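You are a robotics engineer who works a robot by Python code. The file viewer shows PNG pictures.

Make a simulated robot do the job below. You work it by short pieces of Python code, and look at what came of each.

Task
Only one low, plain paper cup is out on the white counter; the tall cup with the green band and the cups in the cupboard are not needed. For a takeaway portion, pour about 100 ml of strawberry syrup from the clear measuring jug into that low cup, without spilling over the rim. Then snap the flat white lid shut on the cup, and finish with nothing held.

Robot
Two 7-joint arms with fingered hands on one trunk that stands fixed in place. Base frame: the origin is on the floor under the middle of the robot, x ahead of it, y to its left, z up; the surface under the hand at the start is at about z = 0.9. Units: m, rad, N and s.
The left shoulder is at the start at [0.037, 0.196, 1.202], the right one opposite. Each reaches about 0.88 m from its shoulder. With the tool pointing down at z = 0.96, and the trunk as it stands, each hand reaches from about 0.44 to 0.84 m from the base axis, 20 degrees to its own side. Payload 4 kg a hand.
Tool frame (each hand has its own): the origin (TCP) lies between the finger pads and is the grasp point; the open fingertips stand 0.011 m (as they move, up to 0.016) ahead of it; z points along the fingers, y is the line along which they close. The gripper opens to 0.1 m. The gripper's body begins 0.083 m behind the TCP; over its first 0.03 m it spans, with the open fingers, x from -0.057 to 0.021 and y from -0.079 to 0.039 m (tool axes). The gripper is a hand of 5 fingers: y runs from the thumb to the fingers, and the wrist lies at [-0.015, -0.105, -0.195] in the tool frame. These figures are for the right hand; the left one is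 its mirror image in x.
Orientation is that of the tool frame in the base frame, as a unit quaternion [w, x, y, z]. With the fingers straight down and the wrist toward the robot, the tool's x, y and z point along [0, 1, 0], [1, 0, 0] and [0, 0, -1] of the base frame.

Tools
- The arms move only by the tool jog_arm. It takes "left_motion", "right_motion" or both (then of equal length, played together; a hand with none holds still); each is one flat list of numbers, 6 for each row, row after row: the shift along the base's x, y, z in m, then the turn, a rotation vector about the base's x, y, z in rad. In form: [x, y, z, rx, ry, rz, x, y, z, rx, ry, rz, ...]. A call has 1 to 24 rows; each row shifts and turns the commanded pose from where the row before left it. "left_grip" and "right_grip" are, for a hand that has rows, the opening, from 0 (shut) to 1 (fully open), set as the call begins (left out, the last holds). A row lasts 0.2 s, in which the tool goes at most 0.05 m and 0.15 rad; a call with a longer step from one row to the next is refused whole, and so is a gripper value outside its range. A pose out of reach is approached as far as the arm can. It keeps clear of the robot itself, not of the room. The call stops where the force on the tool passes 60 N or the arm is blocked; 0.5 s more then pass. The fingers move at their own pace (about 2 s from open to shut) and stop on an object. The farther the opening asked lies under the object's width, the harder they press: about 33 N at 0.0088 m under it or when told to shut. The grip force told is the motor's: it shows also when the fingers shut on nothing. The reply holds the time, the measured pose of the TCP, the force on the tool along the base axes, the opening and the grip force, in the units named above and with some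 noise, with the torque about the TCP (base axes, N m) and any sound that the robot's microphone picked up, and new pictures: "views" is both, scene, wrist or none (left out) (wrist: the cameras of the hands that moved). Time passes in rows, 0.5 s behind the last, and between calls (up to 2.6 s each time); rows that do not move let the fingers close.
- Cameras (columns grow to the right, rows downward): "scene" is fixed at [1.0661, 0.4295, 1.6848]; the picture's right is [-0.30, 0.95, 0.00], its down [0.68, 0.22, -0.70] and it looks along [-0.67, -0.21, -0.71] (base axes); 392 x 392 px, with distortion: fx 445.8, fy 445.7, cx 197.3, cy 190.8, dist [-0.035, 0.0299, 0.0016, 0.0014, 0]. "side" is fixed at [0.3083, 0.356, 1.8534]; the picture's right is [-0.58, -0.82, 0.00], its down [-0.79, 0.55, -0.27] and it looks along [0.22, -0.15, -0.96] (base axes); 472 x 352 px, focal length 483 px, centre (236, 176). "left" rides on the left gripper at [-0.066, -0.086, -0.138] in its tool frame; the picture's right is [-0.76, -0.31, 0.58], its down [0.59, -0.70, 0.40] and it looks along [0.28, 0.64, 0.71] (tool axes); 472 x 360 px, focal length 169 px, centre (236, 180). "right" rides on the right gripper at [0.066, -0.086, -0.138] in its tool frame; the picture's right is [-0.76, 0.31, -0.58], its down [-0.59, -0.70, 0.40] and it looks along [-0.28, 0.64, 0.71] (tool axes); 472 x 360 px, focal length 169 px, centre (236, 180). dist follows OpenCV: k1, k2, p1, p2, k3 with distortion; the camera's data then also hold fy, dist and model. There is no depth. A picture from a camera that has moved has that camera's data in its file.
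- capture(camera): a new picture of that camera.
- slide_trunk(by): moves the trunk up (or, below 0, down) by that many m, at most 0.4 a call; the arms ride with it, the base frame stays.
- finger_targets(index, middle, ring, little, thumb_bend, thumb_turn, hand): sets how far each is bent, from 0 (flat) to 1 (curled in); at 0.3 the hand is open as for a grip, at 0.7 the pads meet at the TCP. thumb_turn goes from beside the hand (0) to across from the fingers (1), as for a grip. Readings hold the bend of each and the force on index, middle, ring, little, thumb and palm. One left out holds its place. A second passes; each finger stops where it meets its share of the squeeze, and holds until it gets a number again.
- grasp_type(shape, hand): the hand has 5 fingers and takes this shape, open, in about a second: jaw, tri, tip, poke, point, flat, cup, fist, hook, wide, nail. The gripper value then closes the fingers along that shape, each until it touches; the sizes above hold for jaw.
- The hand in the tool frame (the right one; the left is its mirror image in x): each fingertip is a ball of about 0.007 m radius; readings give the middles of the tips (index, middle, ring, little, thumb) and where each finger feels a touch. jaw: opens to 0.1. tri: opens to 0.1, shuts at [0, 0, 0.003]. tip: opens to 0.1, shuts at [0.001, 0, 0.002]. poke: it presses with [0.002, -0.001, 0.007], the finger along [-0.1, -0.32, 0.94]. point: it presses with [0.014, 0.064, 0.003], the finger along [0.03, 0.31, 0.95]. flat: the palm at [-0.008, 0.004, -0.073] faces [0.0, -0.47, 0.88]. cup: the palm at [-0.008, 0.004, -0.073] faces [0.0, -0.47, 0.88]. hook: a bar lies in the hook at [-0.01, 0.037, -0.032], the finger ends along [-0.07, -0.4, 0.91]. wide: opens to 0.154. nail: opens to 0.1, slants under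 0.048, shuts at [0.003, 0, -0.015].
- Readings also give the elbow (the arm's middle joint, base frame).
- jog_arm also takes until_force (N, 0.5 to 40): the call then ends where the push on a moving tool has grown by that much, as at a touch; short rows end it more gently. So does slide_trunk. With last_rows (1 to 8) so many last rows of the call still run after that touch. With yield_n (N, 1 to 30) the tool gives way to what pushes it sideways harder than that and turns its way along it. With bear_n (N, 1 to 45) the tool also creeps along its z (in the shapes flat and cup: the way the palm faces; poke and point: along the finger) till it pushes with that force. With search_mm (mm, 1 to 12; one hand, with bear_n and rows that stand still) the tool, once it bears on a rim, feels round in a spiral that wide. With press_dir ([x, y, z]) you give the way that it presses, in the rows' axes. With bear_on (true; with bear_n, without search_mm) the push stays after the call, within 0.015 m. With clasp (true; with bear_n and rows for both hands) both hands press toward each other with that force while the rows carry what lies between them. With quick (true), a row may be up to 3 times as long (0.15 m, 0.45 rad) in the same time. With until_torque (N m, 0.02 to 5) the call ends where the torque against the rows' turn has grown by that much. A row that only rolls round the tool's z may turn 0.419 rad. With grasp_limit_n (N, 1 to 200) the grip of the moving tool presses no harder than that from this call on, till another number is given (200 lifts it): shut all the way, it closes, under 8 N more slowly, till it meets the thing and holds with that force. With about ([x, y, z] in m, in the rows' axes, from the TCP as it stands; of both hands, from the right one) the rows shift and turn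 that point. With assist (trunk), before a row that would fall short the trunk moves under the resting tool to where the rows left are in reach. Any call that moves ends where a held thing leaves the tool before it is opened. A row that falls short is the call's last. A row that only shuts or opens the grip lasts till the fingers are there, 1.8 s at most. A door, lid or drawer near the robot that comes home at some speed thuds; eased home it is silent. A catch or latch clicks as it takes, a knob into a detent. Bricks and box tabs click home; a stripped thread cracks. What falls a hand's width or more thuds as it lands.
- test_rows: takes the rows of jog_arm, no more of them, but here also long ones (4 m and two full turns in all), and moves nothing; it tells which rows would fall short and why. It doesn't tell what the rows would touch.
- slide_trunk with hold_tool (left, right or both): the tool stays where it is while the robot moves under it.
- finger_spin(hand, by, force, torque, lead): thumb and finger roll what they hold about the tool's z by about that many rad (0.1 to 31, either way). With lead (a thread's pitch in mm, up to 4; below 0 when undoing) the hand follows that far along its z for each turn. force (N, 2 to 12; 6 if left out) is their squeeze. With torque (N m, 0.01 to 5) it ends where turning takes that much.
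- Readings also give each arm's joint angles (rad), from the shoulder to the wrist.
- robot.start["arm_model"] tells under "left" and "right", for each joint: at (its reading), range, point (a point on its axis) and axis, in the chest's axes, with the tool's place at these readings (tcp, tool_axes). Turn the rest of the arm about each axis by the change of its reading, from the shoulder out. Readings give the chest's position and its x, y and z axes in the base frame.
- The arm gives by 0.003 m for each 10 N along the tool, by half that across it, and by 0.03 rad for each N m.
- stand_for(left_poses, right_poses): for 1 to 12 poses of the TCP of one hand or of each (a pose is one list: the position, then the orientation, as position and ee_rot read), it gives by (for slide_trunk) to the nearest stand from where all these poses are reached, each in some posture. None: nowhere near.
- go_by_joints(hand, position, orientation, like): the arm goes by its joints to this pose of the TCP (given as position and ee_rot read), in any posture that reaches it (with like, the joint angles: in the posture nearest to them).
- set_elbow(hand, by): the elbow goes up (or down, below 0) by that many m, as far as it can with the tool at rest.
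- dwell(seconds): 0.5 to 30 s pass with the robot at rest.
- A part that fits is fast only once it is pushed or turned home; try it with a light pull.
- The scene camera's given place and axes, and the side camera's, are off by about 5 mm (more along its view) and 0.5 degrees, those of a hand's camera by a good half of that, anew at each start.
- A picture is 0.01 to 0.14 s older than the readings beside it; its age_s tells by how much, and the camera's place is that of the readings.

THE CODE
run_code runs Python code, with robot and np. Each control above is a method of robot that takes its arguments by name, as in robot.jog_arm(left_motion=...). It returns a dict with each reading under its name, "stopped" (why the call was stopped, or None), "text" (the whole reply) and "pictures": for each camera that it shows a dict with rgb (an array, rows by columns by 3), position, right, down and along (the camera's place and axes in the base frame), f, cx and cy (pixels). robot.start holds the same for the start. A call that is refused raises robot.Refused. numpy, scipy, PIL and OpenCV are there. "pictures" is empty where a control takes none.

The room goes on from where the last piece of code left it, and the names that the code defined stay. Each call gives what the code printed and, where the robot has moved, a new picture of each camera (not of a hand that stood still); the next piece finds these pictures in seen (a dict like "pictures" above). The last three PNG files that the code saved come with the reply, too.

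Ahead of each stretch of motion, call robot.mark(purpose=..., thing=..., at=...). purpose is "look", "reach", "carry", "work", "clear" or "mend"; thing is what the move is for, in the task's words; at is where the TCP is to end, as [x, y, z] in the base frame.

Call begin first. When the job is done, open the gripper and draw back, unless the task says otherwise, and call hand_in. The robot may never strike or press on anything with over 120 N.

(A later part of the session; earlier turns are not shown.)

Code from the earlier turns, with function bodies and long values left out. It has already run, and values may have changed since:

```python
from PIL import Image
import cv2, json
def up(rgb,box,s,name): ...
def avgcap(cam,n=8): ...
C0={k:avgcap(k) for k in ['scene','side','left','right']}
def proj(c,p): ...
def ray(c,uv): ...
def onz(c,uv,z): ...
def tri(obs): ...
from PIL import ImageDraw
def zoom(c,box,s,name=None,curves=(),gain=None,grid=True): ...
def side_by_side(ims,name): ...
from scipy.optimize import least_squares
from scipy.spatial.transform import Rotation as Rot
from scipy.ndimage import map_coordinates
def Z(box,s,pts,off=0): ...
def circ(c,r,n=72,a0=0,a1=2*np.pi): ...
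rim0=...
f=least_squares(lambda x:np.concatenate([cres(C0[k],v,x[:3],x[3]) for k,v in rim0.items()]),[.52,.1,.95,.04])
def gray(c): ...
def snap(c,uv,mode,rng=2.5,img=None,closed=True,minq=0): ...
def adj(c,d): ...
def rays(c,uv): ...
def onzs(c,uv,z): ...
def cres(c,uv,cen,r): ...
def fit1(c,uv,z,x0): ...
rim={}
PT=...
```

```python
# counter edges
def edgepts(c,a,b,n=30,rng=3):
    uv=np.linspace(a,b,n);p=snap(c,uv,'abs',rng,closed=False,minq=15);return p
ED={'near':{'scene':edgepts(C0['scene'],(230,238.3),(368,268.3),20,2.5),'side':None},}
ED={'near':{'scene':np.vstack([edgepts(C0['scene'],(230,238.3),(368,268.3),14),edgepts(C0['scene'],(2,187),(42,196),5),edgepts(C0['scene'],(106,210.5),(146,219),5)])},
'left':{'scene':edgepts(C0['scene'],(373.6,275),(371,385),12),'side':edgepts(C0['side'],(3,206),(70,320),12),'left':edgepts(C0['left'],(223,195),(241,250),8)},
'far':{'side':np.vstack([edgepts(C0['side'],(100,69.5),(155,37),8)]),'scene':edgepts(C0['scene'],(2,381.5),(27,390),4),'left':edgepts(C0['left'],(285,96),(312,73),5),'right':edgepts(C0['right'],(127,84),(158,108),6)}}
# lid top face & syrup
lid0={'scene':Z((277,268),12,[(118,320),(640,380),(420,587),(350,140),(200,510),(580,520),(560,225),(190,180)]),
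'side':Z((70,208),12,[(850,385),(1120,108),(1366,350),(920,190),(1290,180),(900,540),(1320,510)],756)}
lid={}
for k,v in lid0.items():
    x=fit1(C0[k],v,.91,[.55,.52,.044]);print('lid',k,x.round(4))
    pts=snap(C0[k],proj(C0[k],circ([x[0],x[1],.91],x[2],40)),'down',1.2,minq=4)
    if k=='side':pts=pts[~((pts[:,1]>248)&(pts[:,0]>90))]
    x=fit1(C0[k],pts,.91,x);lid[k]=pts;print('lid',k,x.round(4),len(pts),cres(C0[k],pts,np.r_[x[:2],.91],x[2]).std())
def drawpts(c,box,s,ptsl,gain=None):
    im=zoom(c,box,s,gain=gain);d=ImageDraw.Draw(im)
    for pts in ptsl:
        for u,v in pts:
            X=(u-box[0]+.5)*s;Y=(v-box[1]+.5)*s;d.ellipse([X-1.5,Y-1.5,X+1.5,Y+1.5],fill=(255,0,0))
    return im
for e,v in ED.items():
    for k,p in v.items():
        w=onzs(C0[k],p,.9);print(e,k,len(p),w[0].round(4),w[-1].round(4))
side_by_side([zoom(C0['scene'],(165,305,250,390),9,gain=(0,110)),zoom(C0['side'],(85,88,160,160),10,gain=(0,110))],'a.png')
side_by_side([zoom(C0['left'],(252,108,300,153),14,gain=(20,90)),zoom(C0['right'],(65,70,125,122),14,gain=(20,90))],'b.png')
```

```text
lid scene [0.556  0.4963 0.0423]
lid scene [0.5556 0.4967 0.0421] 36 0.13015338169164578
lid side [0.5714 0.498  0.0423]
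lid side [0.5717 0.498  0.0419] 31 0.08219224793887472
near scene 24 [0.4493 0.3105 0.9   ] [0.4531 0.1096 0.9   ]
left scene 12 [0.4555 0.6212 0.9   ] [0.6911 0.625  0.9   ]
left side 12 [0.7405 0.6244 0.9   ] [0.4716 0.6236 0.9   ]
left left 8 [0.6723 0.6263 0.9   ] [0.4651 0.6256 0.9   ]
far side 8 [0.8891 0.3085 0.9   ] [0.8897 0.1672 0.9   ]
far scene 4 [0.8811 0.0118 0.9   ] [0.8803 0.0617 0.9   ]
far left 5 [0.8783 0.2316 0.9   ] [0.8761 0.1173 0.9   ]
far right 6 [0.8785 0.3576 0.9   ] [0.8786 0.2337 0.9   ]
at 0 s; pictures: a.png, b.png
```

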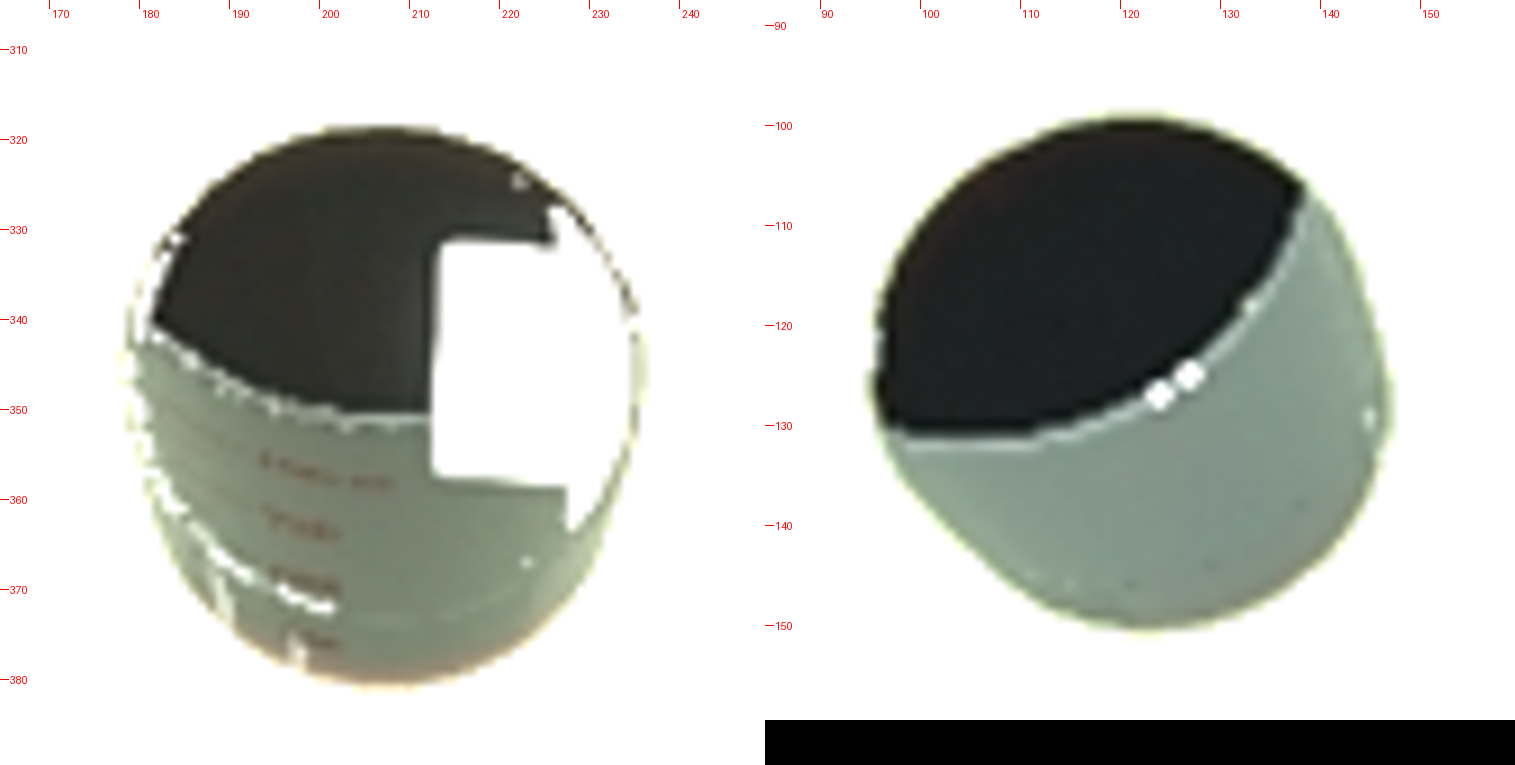

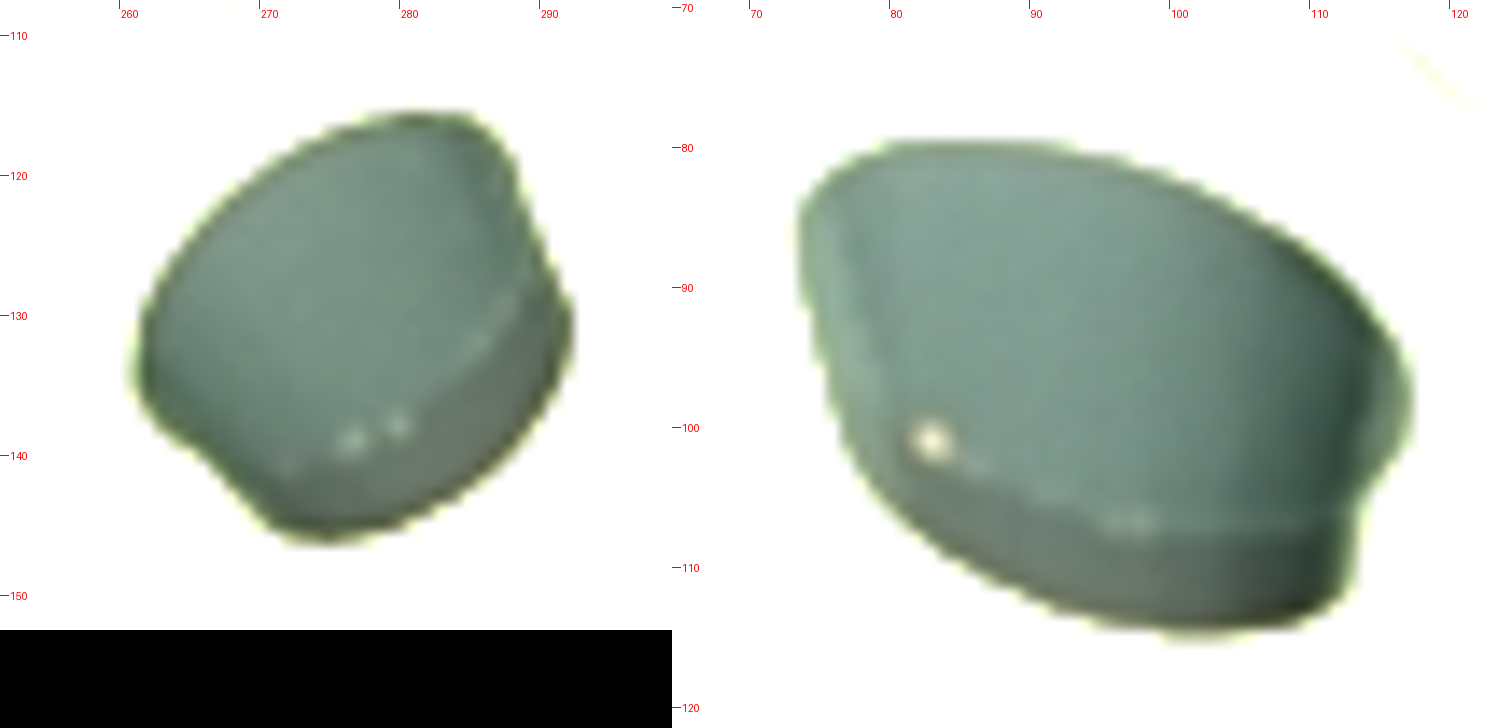

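```python
from skimage import measure as _m
```

```text
Traceback (most recent call last):
  File "code7", line 2, in <module>
    from skimage import measure as _m
ModuleNotFoundError: No module named 'skimage'
at 0 s; pictures: none, as the robot has not moved
```

```python
from scipy.spatial import ConvexHull
def darkcontour(c,seed,thr,n=48):
    g=gray(c);m=(g<thr).astype(np.uint8)
    _,lab=cv2.connectedComponents(m);m=(lab==lab[seed[1],seed[0]]).astype(np.uint8)
    cs,_=cv2.findContours(m,cv2.RETR_EXTERNAL,cv2.CHAIN_APPROX_NONE);cn=max(cs,key=len)[:,0].astype(float)
    from scipy.ndimage import gaussian_filter1d
    cn=gaussian_filter1d(cn,2,axis=0,mode='wrap');cn=cn[np.linspace(0,len(cn)-1,n,endpoint=False).astype(int)]
    return snap(c,cn,'up',2.5,minq=10)
syr={'scene':darkcontour(C0['scene'],(200,330),120),'side':darkcontour(C0['side'],(115,115),110),'left':darkcontour(C0['left'],(277,130),110),'right':darkcontour(C0['right'],(95,95),110)}
def hullres(c,uv,P3):
    q=proj(c,P3);h=ConvexHull(q);return (uv@h.equations[:,:2].T+h.equations[:,2]).max(1)
cams=['scene','side','left','right']
jugnear={'scene':Z((165,305),9,[(155,325),(250,378),(340,405),(420,412)]),'side':Z((85,88),10,[(920,436),(1000,436),(1080,422),(1160,395),(1250,308),(1290,230)],765)}
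jugfar={'scene':Z((155,272),8,[(350,100),(420,92),(500,103),(600,150),(670,220),(710,300),(718,370)]),'side':Z((45,55),8,[(240,385),(262,290),(300,232),(430,146),(520,134),(250,440)])}
names=['zt','cupx','cupy','cupz','cupr','lidx','lidy','lidz','lidr','jx','jy','sz0','sr0','sz1','sr1','jz','jr','enear','eleft','efar']
x00=[.9,.556,.145,.96,.044,.56,.497,.91,.042,.745,.36,.903,.04,.95,.048,1.04,.06,.452,.625,.88]
pn=list(PT)
def unpack(x):
    cc={k:adj(C0[k],x[6*i:6*i+6]) for i,k in enumerate(cams)}
    p=dict(zip(names,x[24:24+len(names)]));pts=dict(zip(pn,x[24+len(names):].reshape(-1,3)))
    return cc,p,pts
def resid(x,verbose=False):
    cc,p,pts=unpack(x);R=[]
    def add(n,r):
        R.append(np.ravel(r))
        if verbose: print(n,np.round(np.sqrt(np.mean(np.square(r))),2),end='; ')
    for i,k in enumerate(cams):
        s=1 if i<2 else .55
        add('prior'+k,np.r_[x[6*i:6*i+3]/(.004*s),x[6*i+3:6*i+6]/(.006*s)])
    add('zt',[(p['zt']-.9)/.004])
    for n in pn:
        for k,uv in PT[n].items(): add(n+k,(proj(cc[k],pts[n])[0]-uv)/.4)
    add('onT',[(pts['corner'][2]-p['zt'])/.001,(pts['spot'][2]-p['zt'])/.001,(pts['button'][2]-pts['zero'][2])/.001,(pts['logo'][2]-pts['zero'][2])/.001])
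    for k,uv in rim.items(): add('rim'+k,cres(cc[k],uv,np.array([p['cupx'],p['cupy'],p['cupz']]),p['cupr'])/.4)
    for k,uv in lid.items(): add('lid'+k,cres(cc[k],uv,np.array([p['lidx'],p['lidy'],p['lidz']]),p['lidr'])/.6)
    add('lidz',[(p['lidz']-p['zt']-.009)/.003])
    S=np.vstack([circ([p['jx'],p['jy'],p['sz0']],p['sr0'],90),circ([p['jx'],p['jy'],p['sz1']],p['sr1'],90)])
    for k,uv in syr.items(): add('syr'+k,hullres(cc[k],uv,S)/(.8 if k in('scene','side') else 1.5))
    for D in(jugnear,jugfar):
        for k,uv in D.items(): add('jug'+k,cres(cc[k],uv,np.array([p['jx'],p['jy'],p['jz']]),p['jr'])/.8)
    for e,v in ED.items():
        for k,uv in v.items():
            w=onzs(cc[k],uv,p['zt']);add(e+k,(w[:,1 if e=='left' else 0]-p['e'+e])/.002)
    return np.concatenate(R)
x0=np.r_[np.zeros(24),x00,np.ravel([tri([(C0[c],np.array(u)) for c,u in PT[n].items()])[0] for n in pn])]
BA=least_squares(resid,x0,loss='soft_l1',x_scale=.003)
CC,G,GP=unpack(BA.x);resid(BA.x,True);print()
cov=np.linalg.inv(BA.jac.T@BA.jac);sd=np.sqrt(np.diag(cov))
for n,s in zip(names,sd[24:]):print(n,round(G[n],4),round(s,4))
print(BA.x[:24].reshape(4,6).round(4))
DC={k:BA.x[6*i:6*i+6] for i,k in enumerate(cams)}
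cur=[circ([G['jx'],G['jy'],G['sz0']],G['sr0']),circ([G['jx'],G['jy'],G['sz1']],G['sr1']),circ([G['jx'],G['jy'],G['jz']],G['jr'])]
side_by_side([zoom(CC['scene'],(155,272,285,392),7,curves=cur),zoom(CC['side'],(45,55,165,165),7,curves=cur)],'a.png')
side_by_side([zoom(CC['left'],(200,75,310,175),8,curves=cur),zoom(CC['right'],(35,30,145,130),8,curves=cur)],'b.png')
```

```text
priorscene 1.26; priorside 0.63; priorleft 0.25; priorright 0.42; zt 0.39; cornerscene 0.22; cornerside 0.08; cornerleft 0.31; spotscene 0.13; spotside 0.15; spotleft 0.45; buttonscene 0.29; buttonside 0.23; buttonright 0.07; zeroscene 0.54; zeroside 0.4; zeroright 0.11; logoscene 0.56; logoside 0.62; onT 0.24; rimscene 0.27; rimside 0.22; rimleft 0.17; rimright 0.22; lidscene 0.22; lidside 0.14; lidz 0.03; syrscene 0.75; syrside 0.23; syrleft 0.25; syrright 0.34; jugscene 0.4; jugside 0.59; jugscene 0.43; jugside 0.51; nearscene 0.15; leftscene 0.1; leftside 0.06; leftleft 0.23; farside 0.19; farscene 0.07; farleft 0.6; farright 0.28; 
zt 0.9016 0.0027
cupx 0.5546 0.0018
cupy 0.1467 0.0018
cupz 0.9627 0.0024
cupr 0.0436 0.0002
lidx 0.5605 0.002
lidy 0.4998 0.002
lidz 0.9107 0.0027
lidr 0.0418 0.0002
jx 0.7267 0.0022
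jy 0.3399 0.0018
sz0 0.906 0.0031
sr0 0.0484 0.0006
sz1 0.9435 0.0027
sr1 0.0508 0.0004
jz 1.0483 0.0022
jr 0.058 0.0004
enear 0.4509 0.0022
eleft 0.6251 0.0024
efar 0.8758 0.0026
[[-0.0009 -0.0006  0.0004 -0.0061 -0.0037 -0.017 ]
 [-0.0028  0.0008  0.0003  0.0013  0.0081  0.0002]
 [-0.0002  0.0006 -0.0006 -0.0001 -0.001  -0.0011]
 [ 0.0014 -0.0007 -0.0001 -0.0019  0.0014  0.0007]]
at 0 s; pictures: a.png, b.png
```

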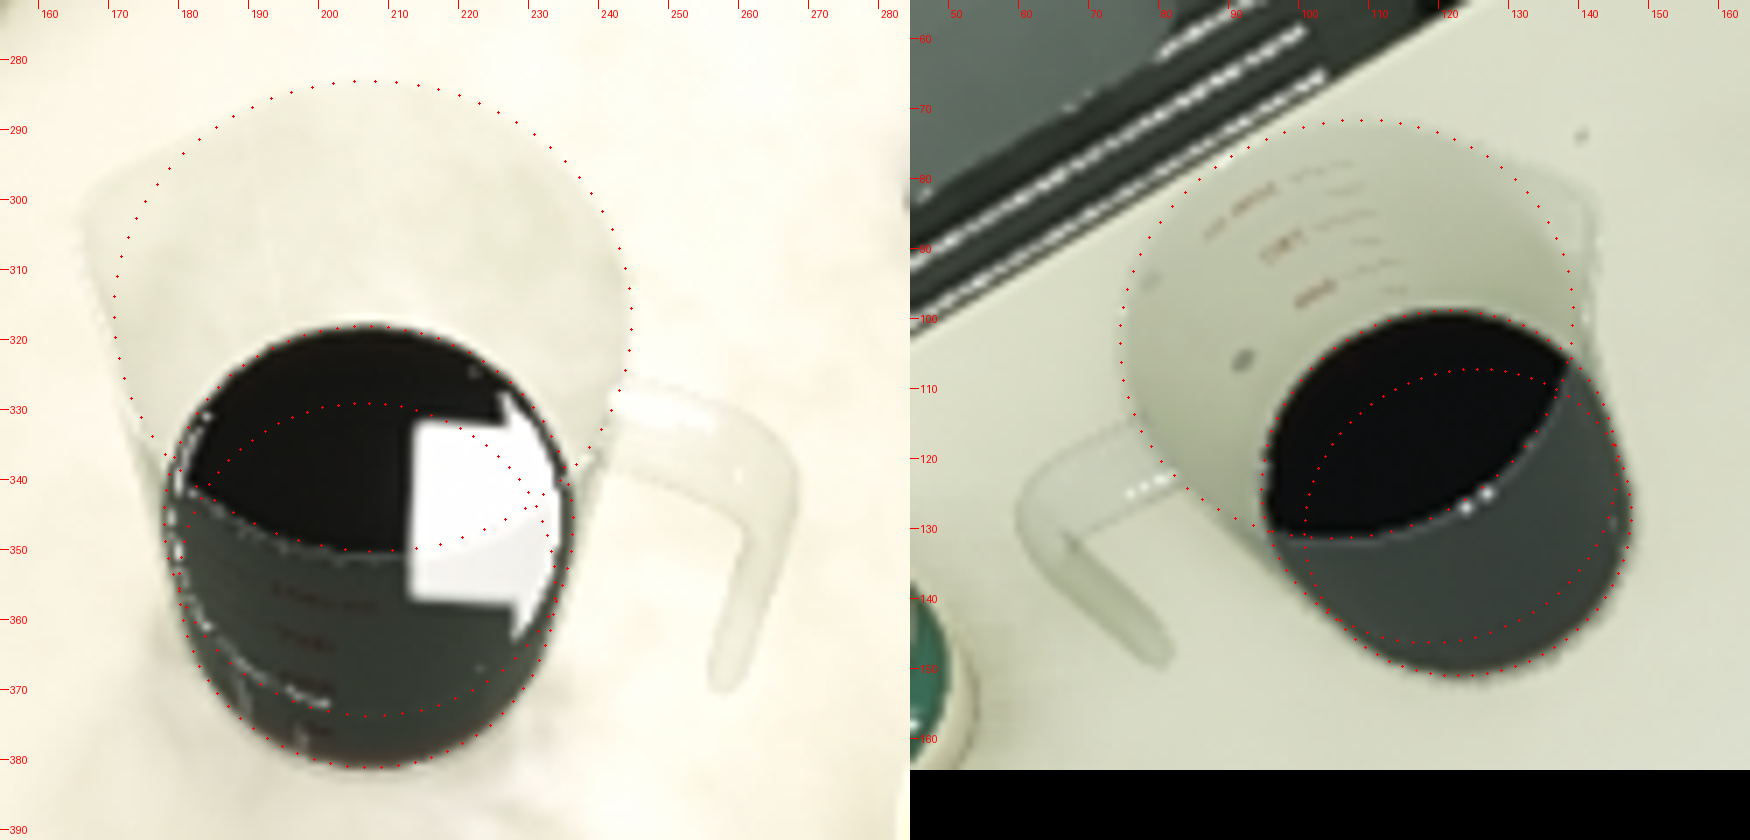

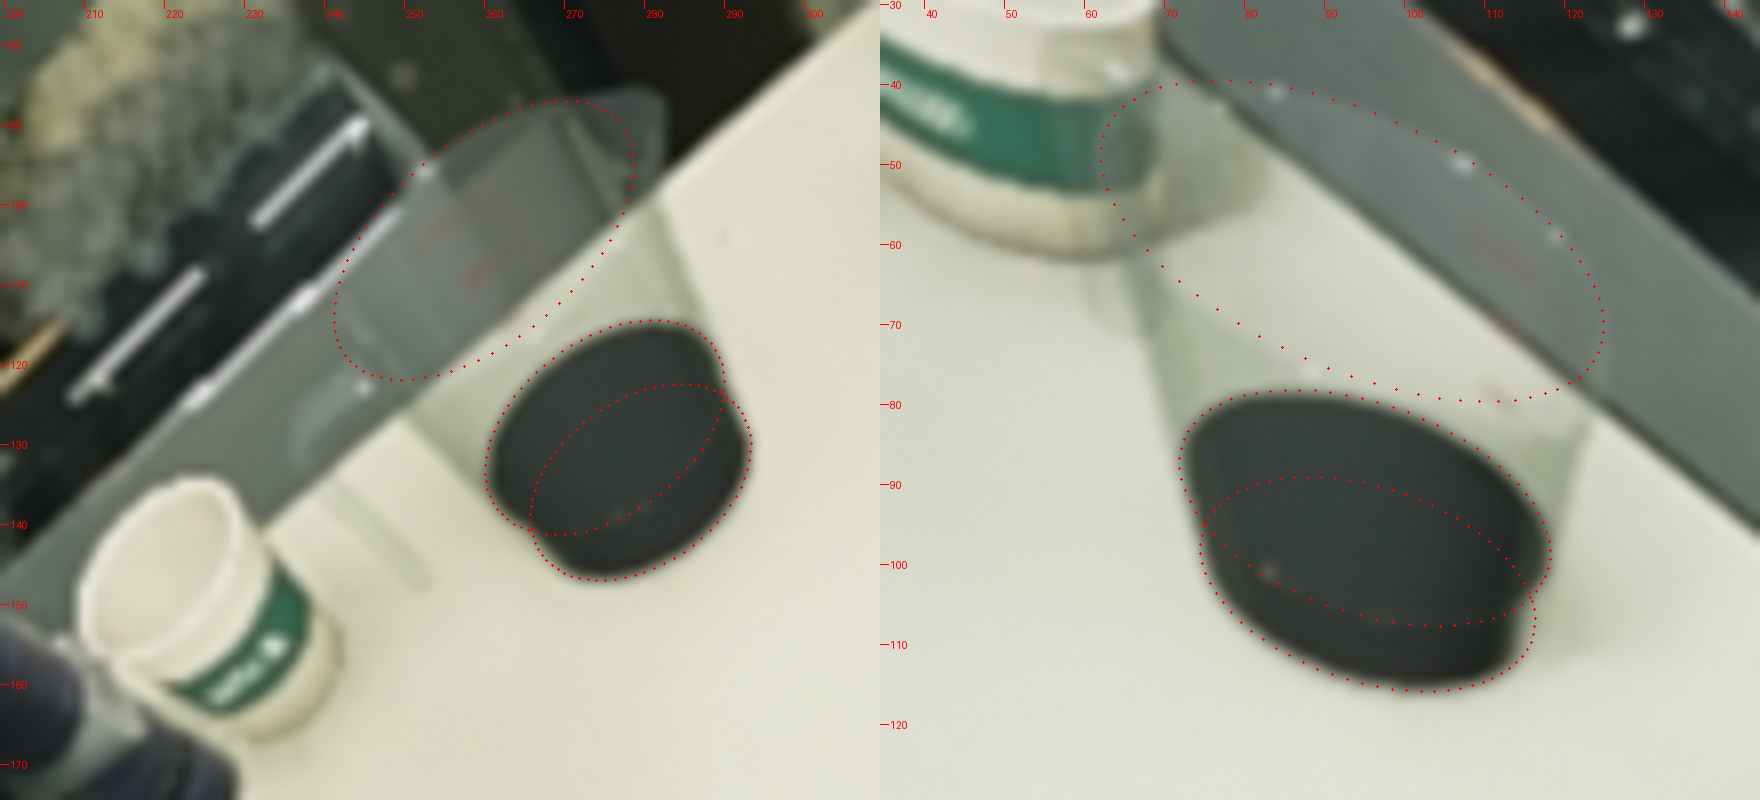

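```python
J=np.array([G['jx'],G['jy'],G['zt']])
def rep(n,obs):
    p,e=tri([(CC[c],np.array(u,float)) for c,u in obs.items()]);d=p-J
    print(n,p.round(4),'r',np.hypot(*d[:2]).round(4),'ang',np.degrees(np.arctan2(d[1],d[0])).round(1),'h',d[2].round(4),e);return p
rep('hend',{'scene':(258.3,367.5),'side':(79.3,147),'left':(251.7,146.8)})
rep('helbow',{'scene':(263,339),'side':(64.5,127)})
rep('hroot',{'scene':(242.5,332),'side':(80,118.5)})
rep('spout',{'scene':(166,302),'side':(141.7,82),'left':(281.7,87)})
for c,u in [('scene',(166,302)),('side',(141.7,82)),('left',(281.7,87))]:
    d=onz(CC[c],u,G['jz'])-J;print(c,np.hypot(*d[:2]).round(4),np.degrees(np.arctan2(d[1],d[0])).round(1))
rep('tallrim',{'side':(19,142),'left':(219,145.5)})
rep('spooncup',{'scene':(86,318),'side':(200,47)})
rep('pinklid',{'scene':(30,306),'side':(239,18)})
print(onz(CC['side'],(36,155),.9),onz(CC['scene'],(312,367),1.01))
# cup bottom
side_by_side([zoom(CC['scene'],(110,215,170,280),10,curves=[circ([G['cupx'],G['cupy'],G['zt']],.0365),circ([G['cupx'],G['cupy'],G['zt']+.005],.036)]),zoom(CC['side'],(218,105,280,168),10,curves=[circ([G['cupx'],G['cupy'],G['zt']],.0365),circ([G['cupx'],G['cupy'],G['zt']+.005],.036)]),zoom(CC['left'],(348,78,418,140),9,curves=[circ([G['cupx'],G['cupy'],G['zt']],.0365),circ([G['cupx'],G['cupy'],G['zt']+.005],.036)])],'a.png')
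zoom(C0['left'],(0,120,290,360),5,'b.png',grid=False,gain=(0,200))
zoom(C0['right'],(180,110,472,360),5,'c.png',grid=False,gain=(0,220))
```

```text
hend [0.7354 0.4341 0.9324] r 0.0946 ang 84.7 h 0.0309 [array([ 0.61, -0.27]), array([-0.34, -0.73]), array([0.36, 0.13])]
helbow [0.7347 0.4297 1.0337] r 0.0901 ang 84.9 h 0.1322 [array([-0.8 , -0.12]), array([-0.56,  0.4 ])]
hroot [0.7326 0.3976 1.0344] r 0.058 ang 84.2 h 0.1328 [array([-0.26, -0.03]), array([-0.17,  0.14])]
spout [0.7228 0.2685 1.0449] r 0.0715 ang -93.1 h 0.1433 [array([-0.18,  0.34]), array([0.38, 0.63]), array([-0.27, -0.34])]
scene 0.0705 -92.2
side 0.0713 -93.4
left 0.0707 -98.6
tallrim [0.7751 0.5166 0.9995] r 0.1832 ang 74.7 h 0.0979 [array([-0.42,  0.41]), array([ 0.19, -0.25])]
spooncup [0.756  0.1259 0.978 ] r 0.216 ang -82.2 h 0.0765 [array([-1.31, -0.35]), array([-0.77,  0.92])]
pinklid [0.7646 0.022  0.9802] r 0.3201 ang -83.2 h 0.0787 [array([-0.3 , -0.08]), array([-0.17,  0.26])]
[0.7849452  0.51897264 0.9       ] [0.74617375 0.51139427 1.01      ]
at 0 s; pictures: a.png, b.png, c.png
```

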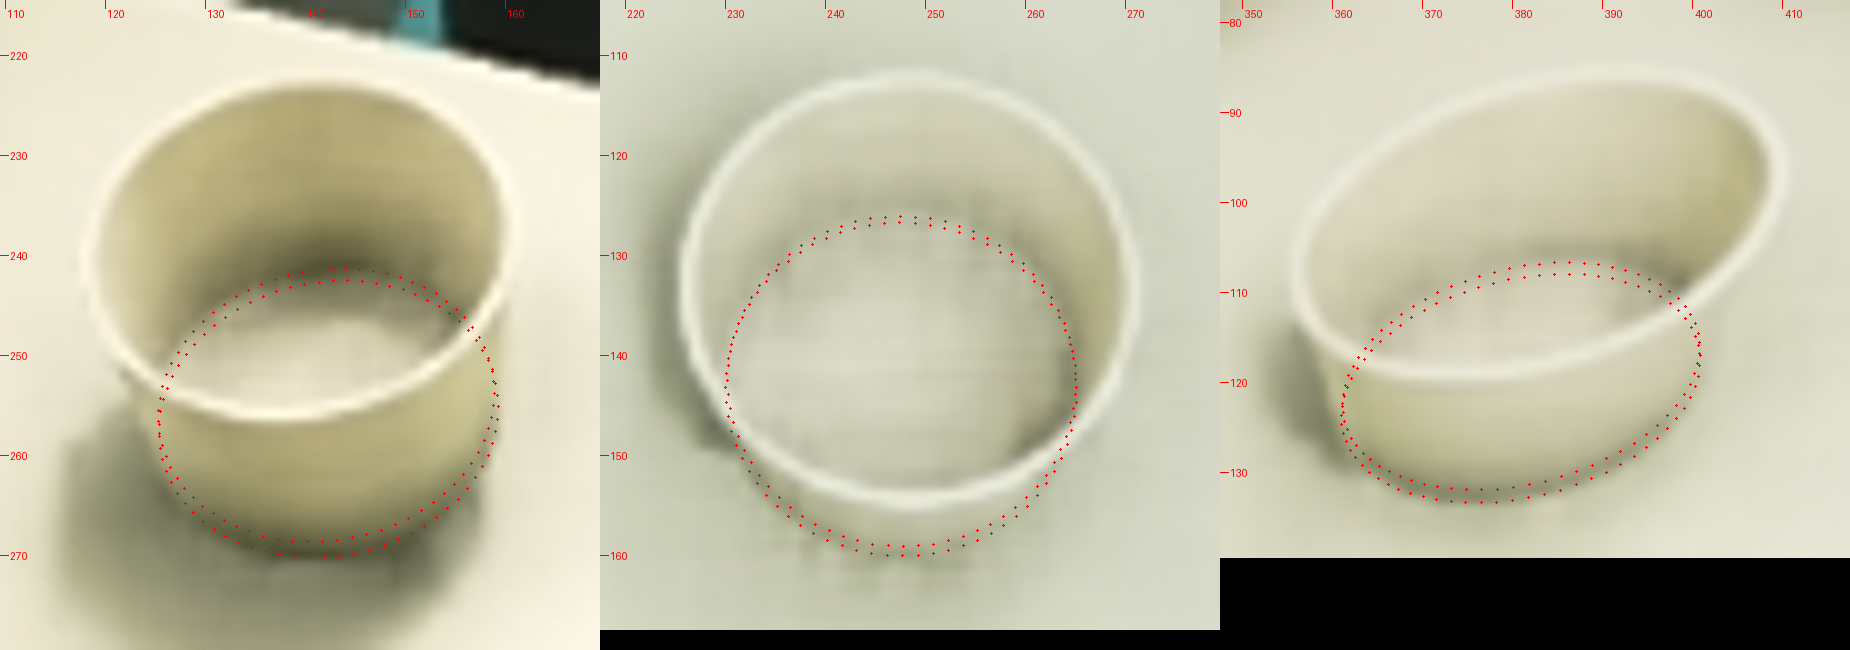

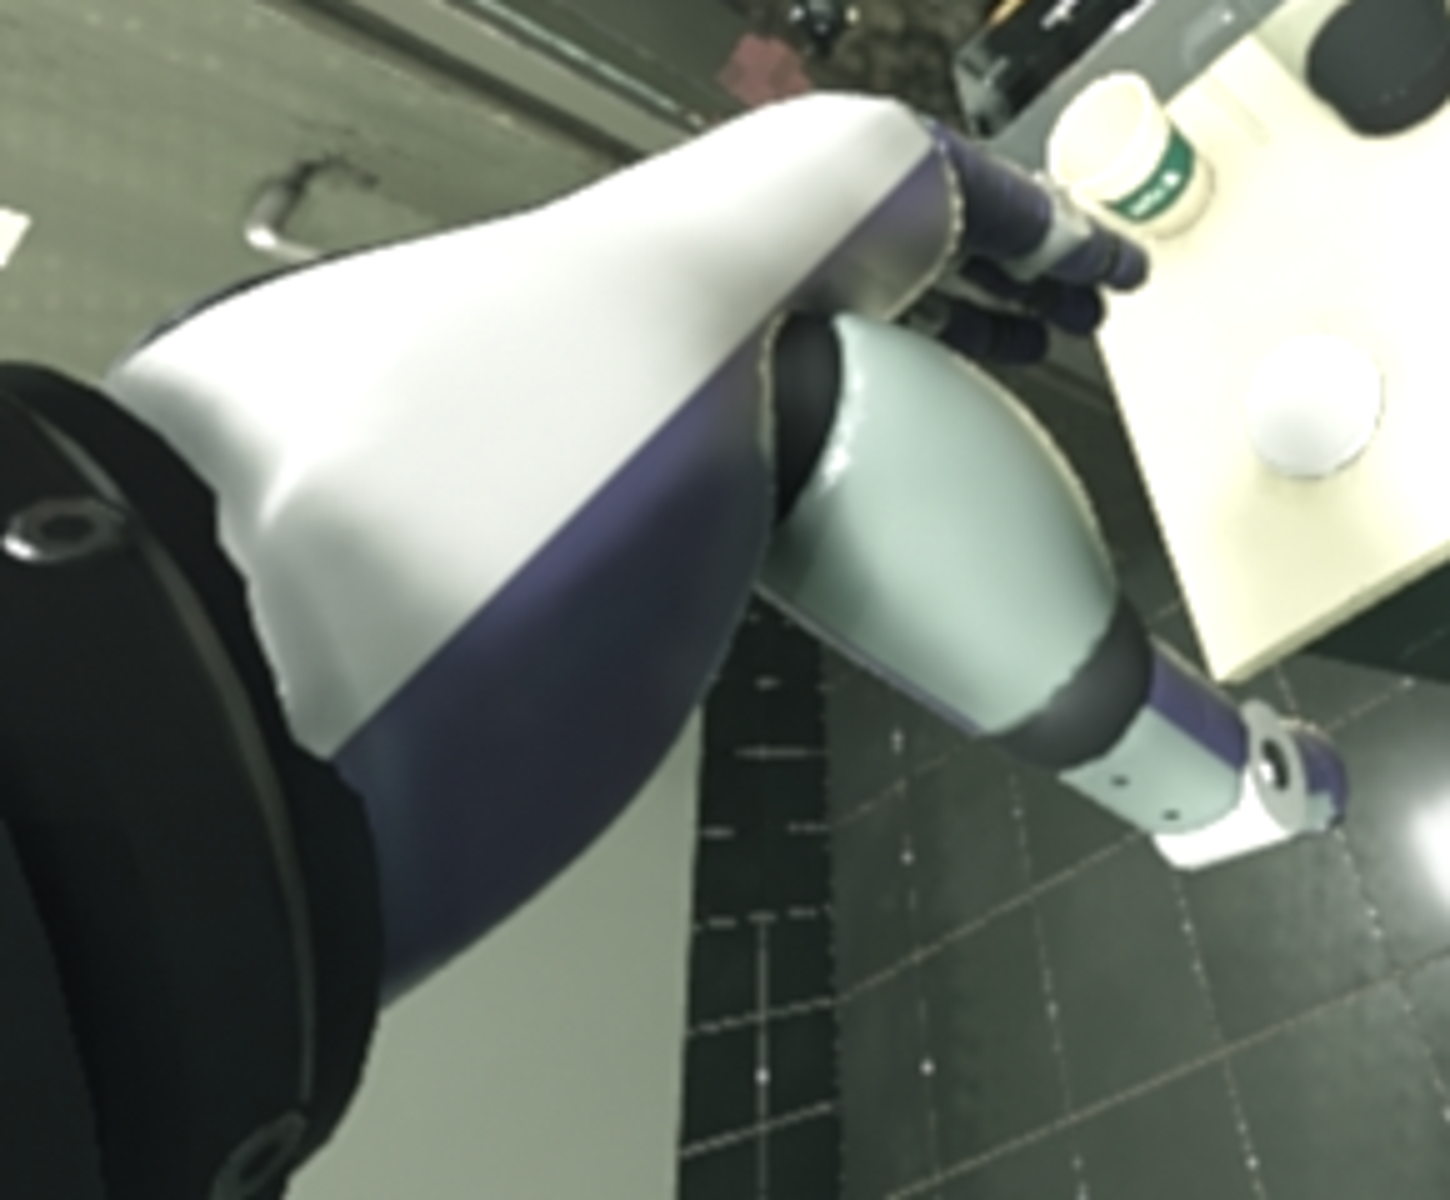

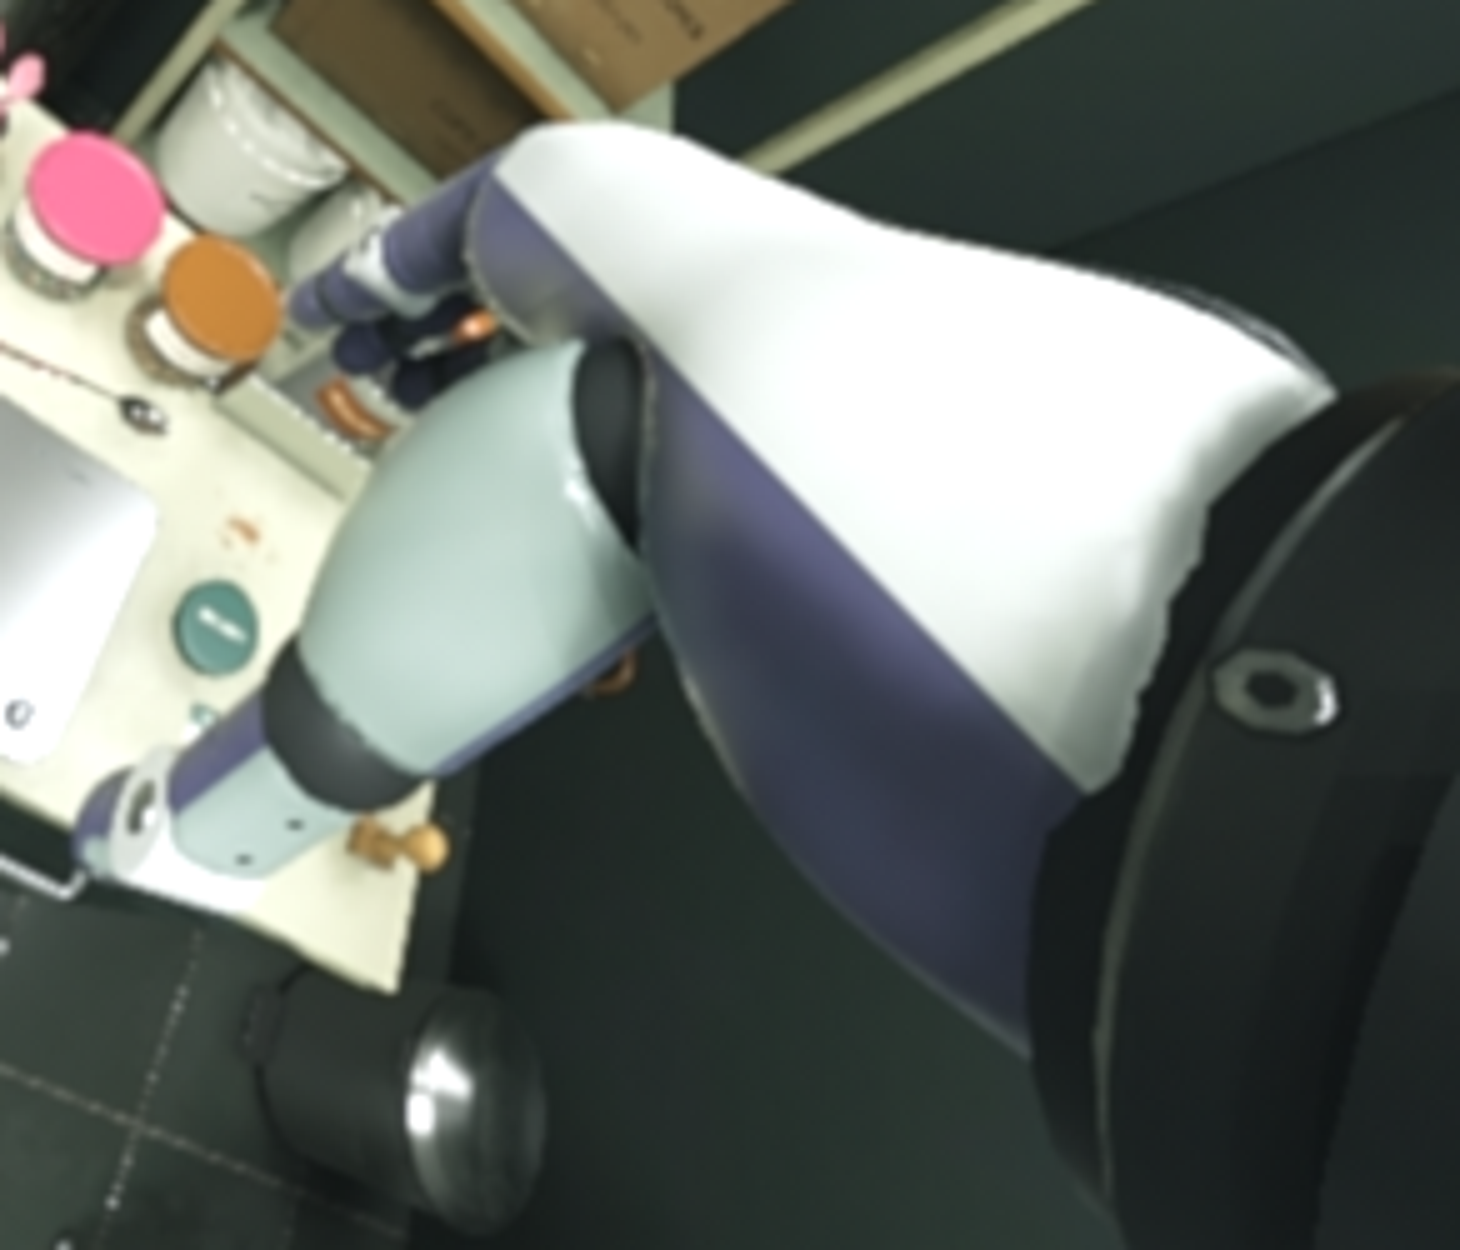

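```python
AM=robot.start['arm_model']['left']
def q2R(q): return Rot.from_quat([q[1],q[2],q[3],q[0]]).as_matrix()
def R2q(R):
    q=Rot.from_matrix(R).as_quat();return [q[3],q[0],q[1],q[2]]
def rv(v): return Rot.from_rotvec(v).as_matrix()
S=robot.start
def fk(q,st=None):
    st=st or S
    Rc=np.array(st['chest axes']).T;pc=np.array(st['chest position'])
    R=np.eye(3);t=np.zeros(3);pts=[]
    for i in range(7):
        a=np.array(AM['axis'][i]);p=np.array(AM['point'][i]);pts.append(pc+Rc@(R@p+t))
        Ri=rv(a/np.linalg.norm(a)*(q[i]-AM['at'][i]));ti=p-Ri@p
        t=R@ti+t;R=R@Ri
    return pc+Rc@(R@np.array(AM['tcp'])+t),Rc@R@np.array(AM['tool_axes']).T,np.array(pts)
lo,hi=np.array(AM['range']).T
def ik(p,R,q0,st=None,w=.02):
    def r(q):
        P,Q,_=fk(q,st);return np.r_[(P-p)*10,Rot.from_matrix(Q@R.T).as_rotvec()*2,(q-q0)*w]
    s=least_squares(r,np.clip(q0,lo+1e-3,hi-1e-3),bounds=(lo,hi));return s.x,np.linalg.norm(s.fun[:6])
def sideR(phi,pitch):
    phi,pitch=np.radians([phi,pitch])
    z=np.array([np.cos(phi)*np.cos(pitch),np.sin(phi)*np.cos(pitch),-np.sin(pitch)]);y=np.array([-np.sin(phi),np.cos(phi),0])
    return np.stack([np.cross(y,z),y,z],1)
def rows_from(poses,p0,R0):
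    out=[]
    for p,R in poses:
        out+=list(p-p0)+list(Rot.from_matrix(R@R0.T).as_rotvec());p0,R0=p,R
    return [float(v) for v in out]
def bez(P,t):
    P=[np.array(p,float) for p in P]
    while len(P)>1:P=[a+(b-a)*t for a,b in zip(P,P[1:])]
    return P[0]
def slerp(R0,R1,t): return rv(Rot.from_matrix(R1@R0.T).as_rotvec()*t)@R0
def ease(t,a=.25):
    v=1/(1-a)
    if t<a:return v*t*t/(2*a)
    if t>1-a:return 1-v*(1-t)**2/(2*a)
    return v*(t-a/2)
p0=np.array(S['left_position']);R0=q2R(S['left_ee_rot'])
PHI=-18;Rg=sideR(PHI,8);ap=np.array([np.cos(np.radians(PHI)),np.sin(np.radians(PHI)),0])
pg=J+[0,0,.075]+ap*.002
ppre=pg-ap*.075+[0,0,.008]
print('angle',np.linalg.norm(Rot.from_matrix(Rg@R0.T).as_rotvec()))
N=22
poses=[]
for i in range(1,N+1):
    s=ease(i/N,.2)
    poses.append((bez([p0,p0+[.10,0,-.02],ppre-ap*.08+[0,0,.03],ppre],s),slerp(R0,Rg,min(1,s*1.03))))
q=np.array(S['left_joint angles'])
for p,R in poses+[(pg,Rg)]:
    q,e=ik(p,R,q);_,_,pts=fk(q);print(p.round(3),q.round(2),round(e,3),'elb',pts[3].round(2),'wr',pts[5].round(3))
qg=q
rows=rows_from(poses,p0,R0)
print(np.abs(np.linalg.norm(np.reshape(rows,(-1,2,3)),axis=2)).max(0))
print(robot.test_rows(left_motion=rows_from(poses+[(pg,Rg)],p0,R0))['text'])
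```

```text
angle 1.8280251447584646
[0.388 0.443 1.199] [ 0.35  1.38  0.51  2.01  1.47 -1.77  0.36] 0.0 elb [0.08 0.54 1.16] wr [0.282 0.459 1.393]
[0.394 0.443 1.198] [ 0.35  1.37  0.5   2.01  1.46 -1.75  0.38] 0.0 elb [0.08 0.54 1.16] wr [0.284 0.462 1.39 ]
[0.403 0.443 1.195] [ 0.35  1.35  0.5   2.    1.43 -1.72  0.42] 0.0 elb [0.08 0.54 1.15] wr [0.287 0.465 1.382]
[0.417 0.442 1.189] [ 0.34  1.31  0.5   2.    1.39 -1.68  0.47] 0.0 elb [0.08 0.53 1.14] wr [0.292 0.469 1.37 ]
[0.433 0.44  1.18 ] [ 0.33  1.25  0.49  2.01  1.34 -1.63  0.53] 0.0 elb [0.09 0.53 1.12] wr [0.297 0.471 1.353]
[0.45  0.437 1.169] [ 0.32  1.19  0.49  2.02  1.27 -1.58  0.6 ] 0.0 elb [0.09 0.52 1.1 ] wr [0.303 0.472 1.332]
[0.467 0.433 1.156] [ 0.3   1.12  0.49  2.03  1.2  -1.52  0.67] 0.0 elb [0.1  0.51 1.08] wr [0.309 0.47  1.309]
[0.483 0.428 1.142] [ 0.28  1.05  0.48  2.05  1.12 -1.46  0.73] 0.0 elb [0.1  0.5  1.05] wr [0.316 0.467 1.284]
[0.499 0.423 1.127] [ 0.26  0.97  0.46  2.06  1.03 -1.4   0.8 ] 0.0 elb [0.1  0.49 1.03] wr [0.322 0.461 1.257]
[0.515 0.418 1.112] [ 0.25  0.89  0.44  2.07  0.94 -1.33  0.86] 0.0 elb [0.1  0.47 1.01] wr [0.33  0.454 1.229]
[0.531 0.412 1.096] [ 0.24  0.81  0.42  2.07  0.84 -1.26  0.92] 0.0 elb [0.11 0.45 0.98] wr [0.338 0.445 1.201]
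[0.546 0.406 1.08 ] [ 0.24  0.71  0.39  2.07  0.73 -1.2   0.98] 0.0 elb [0.11 0.43 0.96] wr [0.346 0.434 1.172]
[0.561 0.4   1.064] [ 0.23  0.62  0.37  2.06  0.63 -1.12  1.04] 0.0 elb [0.11 0.41 0.94] wr [0.355 0.422 1.144]
[0.576 0.394 1.048] [ 0.24  0.52  0.35  2.03  0.53 -1.05  1.08] 0.0 elb [0.12 0.38 0.92] wr [0.366 0.409 1.116]
[0.591 0.388 1.034] [ 0.25  0.41  0.34  2.    0.43 -0.97  1.13] 0.0 elb [0.12 0.34 0.9 ] wr [0.376 0.394 1.09 ]
[0.606 0.382 1.02 ] [ 0.26  0.31  0.34  1.96  0.33 -0.89  1.17] 0.0 elb [0.13 0.31 0.89] wr [0.388 0.379 1.065]
[0.62  0.376 1.008] [ 0.28  0.21  0.34  1.92  0.24 -0.8   1.21] 0.0 elb [0.14 0.28 0.88] wr [0.401 0.363 1.042]
[0.633 0.371 0.998] [ 0.31  0.1   0.36  1.86  0.16 -0.71  1.25] 0.0 elb [0.15 0.24 0.88] wr [0.414 0.347 1.022]
[0.644 0.367 0.991] [ 0.33  0.02  0.38  1.82  0.09 -0.64  1.28] 0.0 elb [0.16 0.22 0.88] wr [0.425 0.334 1.008]
[0.651 0.364 0.987] [ 0.36 -0.03  0.4   1.78  0.05 -0.59  1.3 ] 0.0 elb [0.17 0.2  0.88] wr [0.433 0.325 1.   ]
[0.656 0.363 0.985] [ 0.37 -0.03  0.4   1.76  0.04 -0.58  1.3 ] 0.0 elb [0.17 0.2  0.88] wr [0.438 0.323 0.998]
[0.657 0.362 0.985] [ 0.37 -0.03  0.4   1.76  0.04 -0.58  1.3 ] 0.0 elb [0.17 0.2  0.88] wr [0.439 0.323 0.997]
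[0.729 0.339 0.977] [ 0.55 -0.08  0.41  1.48 -0.08 -0.45  1.3 ] 0.0 elb [0.22 0.18 0.91] wr [0.51  0.3   0.989]
[0.02320437 0.10698102]
every row is in reach
left fingertips at the last pose, as now bent (base frame): [[0.746, 0.392, 0.984], [0.748, 0.394, 0.966], [0.742, 0.397, 0.95], [0.719, 0.399, 0.938], [0.713, 0.284, 0.977]]
at 0 s; pictures: scene, side
```

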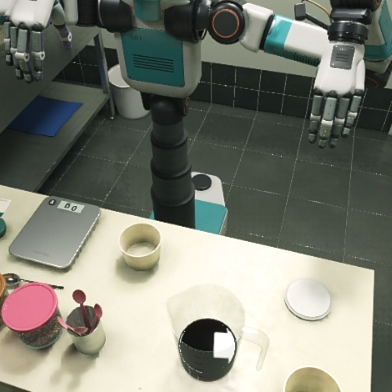

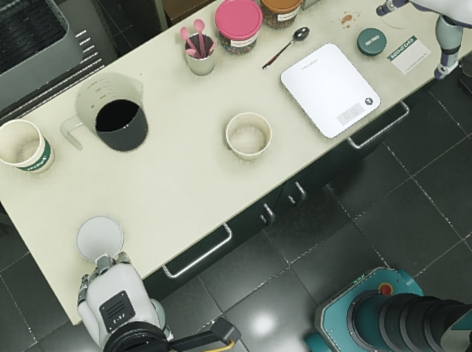

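```python
def Rz(a): return rv([0,0,np.radians(a)])
def Ry(a): return rv([0,np.radians(a),0])
Rj0=Rz(-95.3)
H=.1467
def keepvol(th,rl,hl=H,rb=.0484,rt=.0566,z0=.0044):
    zs=np.linspace(z0,H,400);r=rb+(rt-rb)*(zs-z0)/(H-z0);t=np.radians(th)
    x=rl-(hl-zs)/np.tan(t)   # wet where x_j > x
    u=np.clip(x/r,-1,1);A=r*r*(np.arccos(u)-u*np.sqrt(1-u*u))
    return np.trapezoid(A,zs)*1e6 if hasattr(np,'trapezoid') else np.trapz(A,zs)*1e6
print('V0',np.pi*.0496**2*.0378*1e6)
for th in range(56,86,2):print(th,round(keepvol(th,.0566)),round(keepvol(th,.071,.145)))
CUP=np.array([G['cupx'],G['cupy'],G['cupz']])
LIP=np.array([.071,0,.145])
Tp=Rj0.T@(pg-J);TR=Rj0.T@Rg
def toolpose(lip,psi,th):
    Rj=Rz(psi)@Ry(th);o=lip-Rj@LIP
    return o+Rj@Tp,Rj@TR
for psi in(-80,-95,-110,-120):
    q=qg.copy();L=[]
    for th,lip in[(0,np.array([.63,.22,1.08])),(30,CUP+[0,.02,.08]),(55,CUP+[0,.01,.04]),(70,CUP+[0,.01,.03]),(80,CUP+[0,.01,.03])]:
        p,R=toolpose(lip,psi,th);q,e=ik(p,R,q);_,_,pts=fk(q);L.append((p,R))
        print(psi,th,p.round(3),q.round(2),round(e,3),'elb',pts[3].round(2),'wr',pts[5].round(3))
    print(robot.test_rows(left_motion=rows_from(poses[3::3]+[(pg,Rg)]+L,p0,R0))['text'][:400])
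```

```text
V0 292.1494180243766
56 490 317
58 444 274
60 399 233
62 355 195
64 313 159
66 273 127
68 235 97
70 198 71
72 164 48
74 132 29
76 102 15
78 75 5
80 51 0
82 30 0
84 13 0
-80 0 [0.62 0.29 1.01] [ 0.33 -0.4   0.32  1.94 -0.74 -0.59  1.69] 0.001 elb [0.15 0.07 0.9 ] wr [0.42  0.194 1.022]
-80 30 [0.54  0.262 1.017] [ 0.03 -0.4   0.16  2.16 -1.02 -0.4   1.53] 0.0 elb [0.06 0.07 0.88] wr [0.34  0.168 0.998]
-80 55 [0.54  0.253 1.02 ] [ 0.   -0.36  0.16  2.13 -1.31 -0.22  1.48] 0.0 elb [0.05 0.08 0.88] wr [0.337 0.173 0.979]
-80 70 [0.541 0.246 1.035] [-0.01 -0.26  0.1   2.14 -1.36 -0.2   1.34] 0.0 elb [0.05 0.11 0.87] wr [0.336 0.177 0.983]
-80 80 [0.542 0.237 1.05 ] [-0.   -0.14  0.03  2.16 -1.3  -0.26  1.18] 0.0 elb [0.05 0.15 0.86] wr [0.336 0.178 0.993]
every row is in reach
left fingertips at the last pose, as now bent (base frame): [[0.554, 0.244, 1.105], [0.553, 0.261, 1.103], [0.544, 0.276, 1.103], [0.519, 0.284, 1.101], [0.534, 0.227, 0.995]]
-95 0 [0.638 0.29  1.01 ] [ 0.34 -0.25  0.36  1.93 -0.14 -0.65  1.28] 0.0 elb [0.16 0.12 0.89] wr [0.42  0.249 1.022]
-95 30 [0.565 0.262 1.017] [ 0.07 -0.17  0.2   2.14 -0.3  -0.42  1.1 ] 0.0 elb [0.07 0.14 0.86] wr [0.347 0.223 0.998]
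-95 55 [0.565 0.254 1.02 ] [ 0.03 -0.07  0.14  2.09 -0.45 -0.22  0.95] 0.0 elb [0.06 0.18 0.86] wr [0.348 0.228 0.979]
-95 70 [0.564 0.246 1.035] [ 0.03  0.02  0.1   2.1  -0.54 -0.16  0.86] 0.0 elb [0.06 0.21 0.86] wr [0.349 0.233 0.983]
-95 80 [0.564 0.237 1.05 ] [ 0.03  0.09  0.05  2.12 -0.59 -0.16  0.8 ] 0.0 elb [0.06 0.23 0.86] wr [0.349 0.234 0.993]
every row is in reach
left fingertips at the last pose, as now bent (base frame): [[0.576, 0.241, 1.105], [0.58, 0.258, 1.103], [0.575, 0.275, 1.103], [0.553, 0.288, 1.101], [0.552, 0.23, 0.995]]
-110 0 [0.656 0.286 1.01 ] [ 0.33  0.07  0.25  1.84  0.28 -0.69  1.25] 0.0 elb [0.16 0.23 0.88] wr [0.435 0.303 1.022]
-110 30 [0.589 0.256 1.017] [ 0.1   0.15  0.14  2.04  0.12 -0.42  1.05] 0.0 elb [0.08 0.25 0.87] wr [0.369 0.275 0.998]
-110 55 [0.59  0.248 1.02 ] [ 0.08  0.26  0.06  1.98 -0.03 -0.16  0.9 ] 0.0 elb [0.07 0.29 0.87] wr [0.374 0.279 0.979]
-110 70 [0.587 0.241 1.035] [ 0.08  0.33  0.02  1.99 -0.12 -0.07  0.81] 0.0 elb [0.08 0.31 0.88] wr [0.376 0.284 0.983]
-110 80 [0.584 0.232 1.05 ] [ 0.09  0.38 -0.01  2.   -0.18 -0.04  0.75] 0.0 elb [0.08 0.33 0.89] wr [0.376 0.284 0.993]
every row is in reach
left fingertips at the last pose, as now bent (base frame): [[0.597, 0.232, 1.105], [0.605, 0.248, 1.103], [0.605, 0.265, 1.103], [0.587, 0.284, 1.101], [0.571, 0.228, 0.995]]
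-120 0 [0.667 0.28  1.01 ] [ 0.36  0.25  0.17  1.74  0.6  -0.66  1.14] 0.0 elb [0.16 0.29 0.9 ] wr [0.452 0.335 1.022]
-120 30 [0.604 0.249 1.017] [ 0.14  0.34  0.07  1.95  0.46 -0.35  0.93] 0.0 elb [0.09 0.31 0.88] wr [0.39  0.306 0.998]
-120 55 [0.605 0.24  1.02 ] [ 0.14  0.47 -0.04  1.88  0.32 -0.06  0.78] 0.0 elb [0.09 0.35 0.9 ] wr [0.398 0.309 0.979]
-120 70 [0.601 0.234 1.035] [ 0.15  0.54 -0.09  1.88  0.23  0.05  0.69] 0.0 elb [0.1  0.37 0.91] wr [0.4   0.313 0.983]
-120 80 [0.597 0.226 1.05 ] [ 0.17  0.58 -0.11  1.9   0.17  0.09  0.63] 0.0 elb [0.1  0.38 0.92] wr [0.401 0.313 0.993]
every row is in reach
left fingertips at the last pose, as now bent (base frame): [[0.609, 0.224, 1.105], [0.62, 0.238, 1.103], [0.623, 0.255, 1.103], [0.608, 0.277, 1.101], [0.583, 0.224, 0.995]]
at 0 s; pictures: scene, side
```

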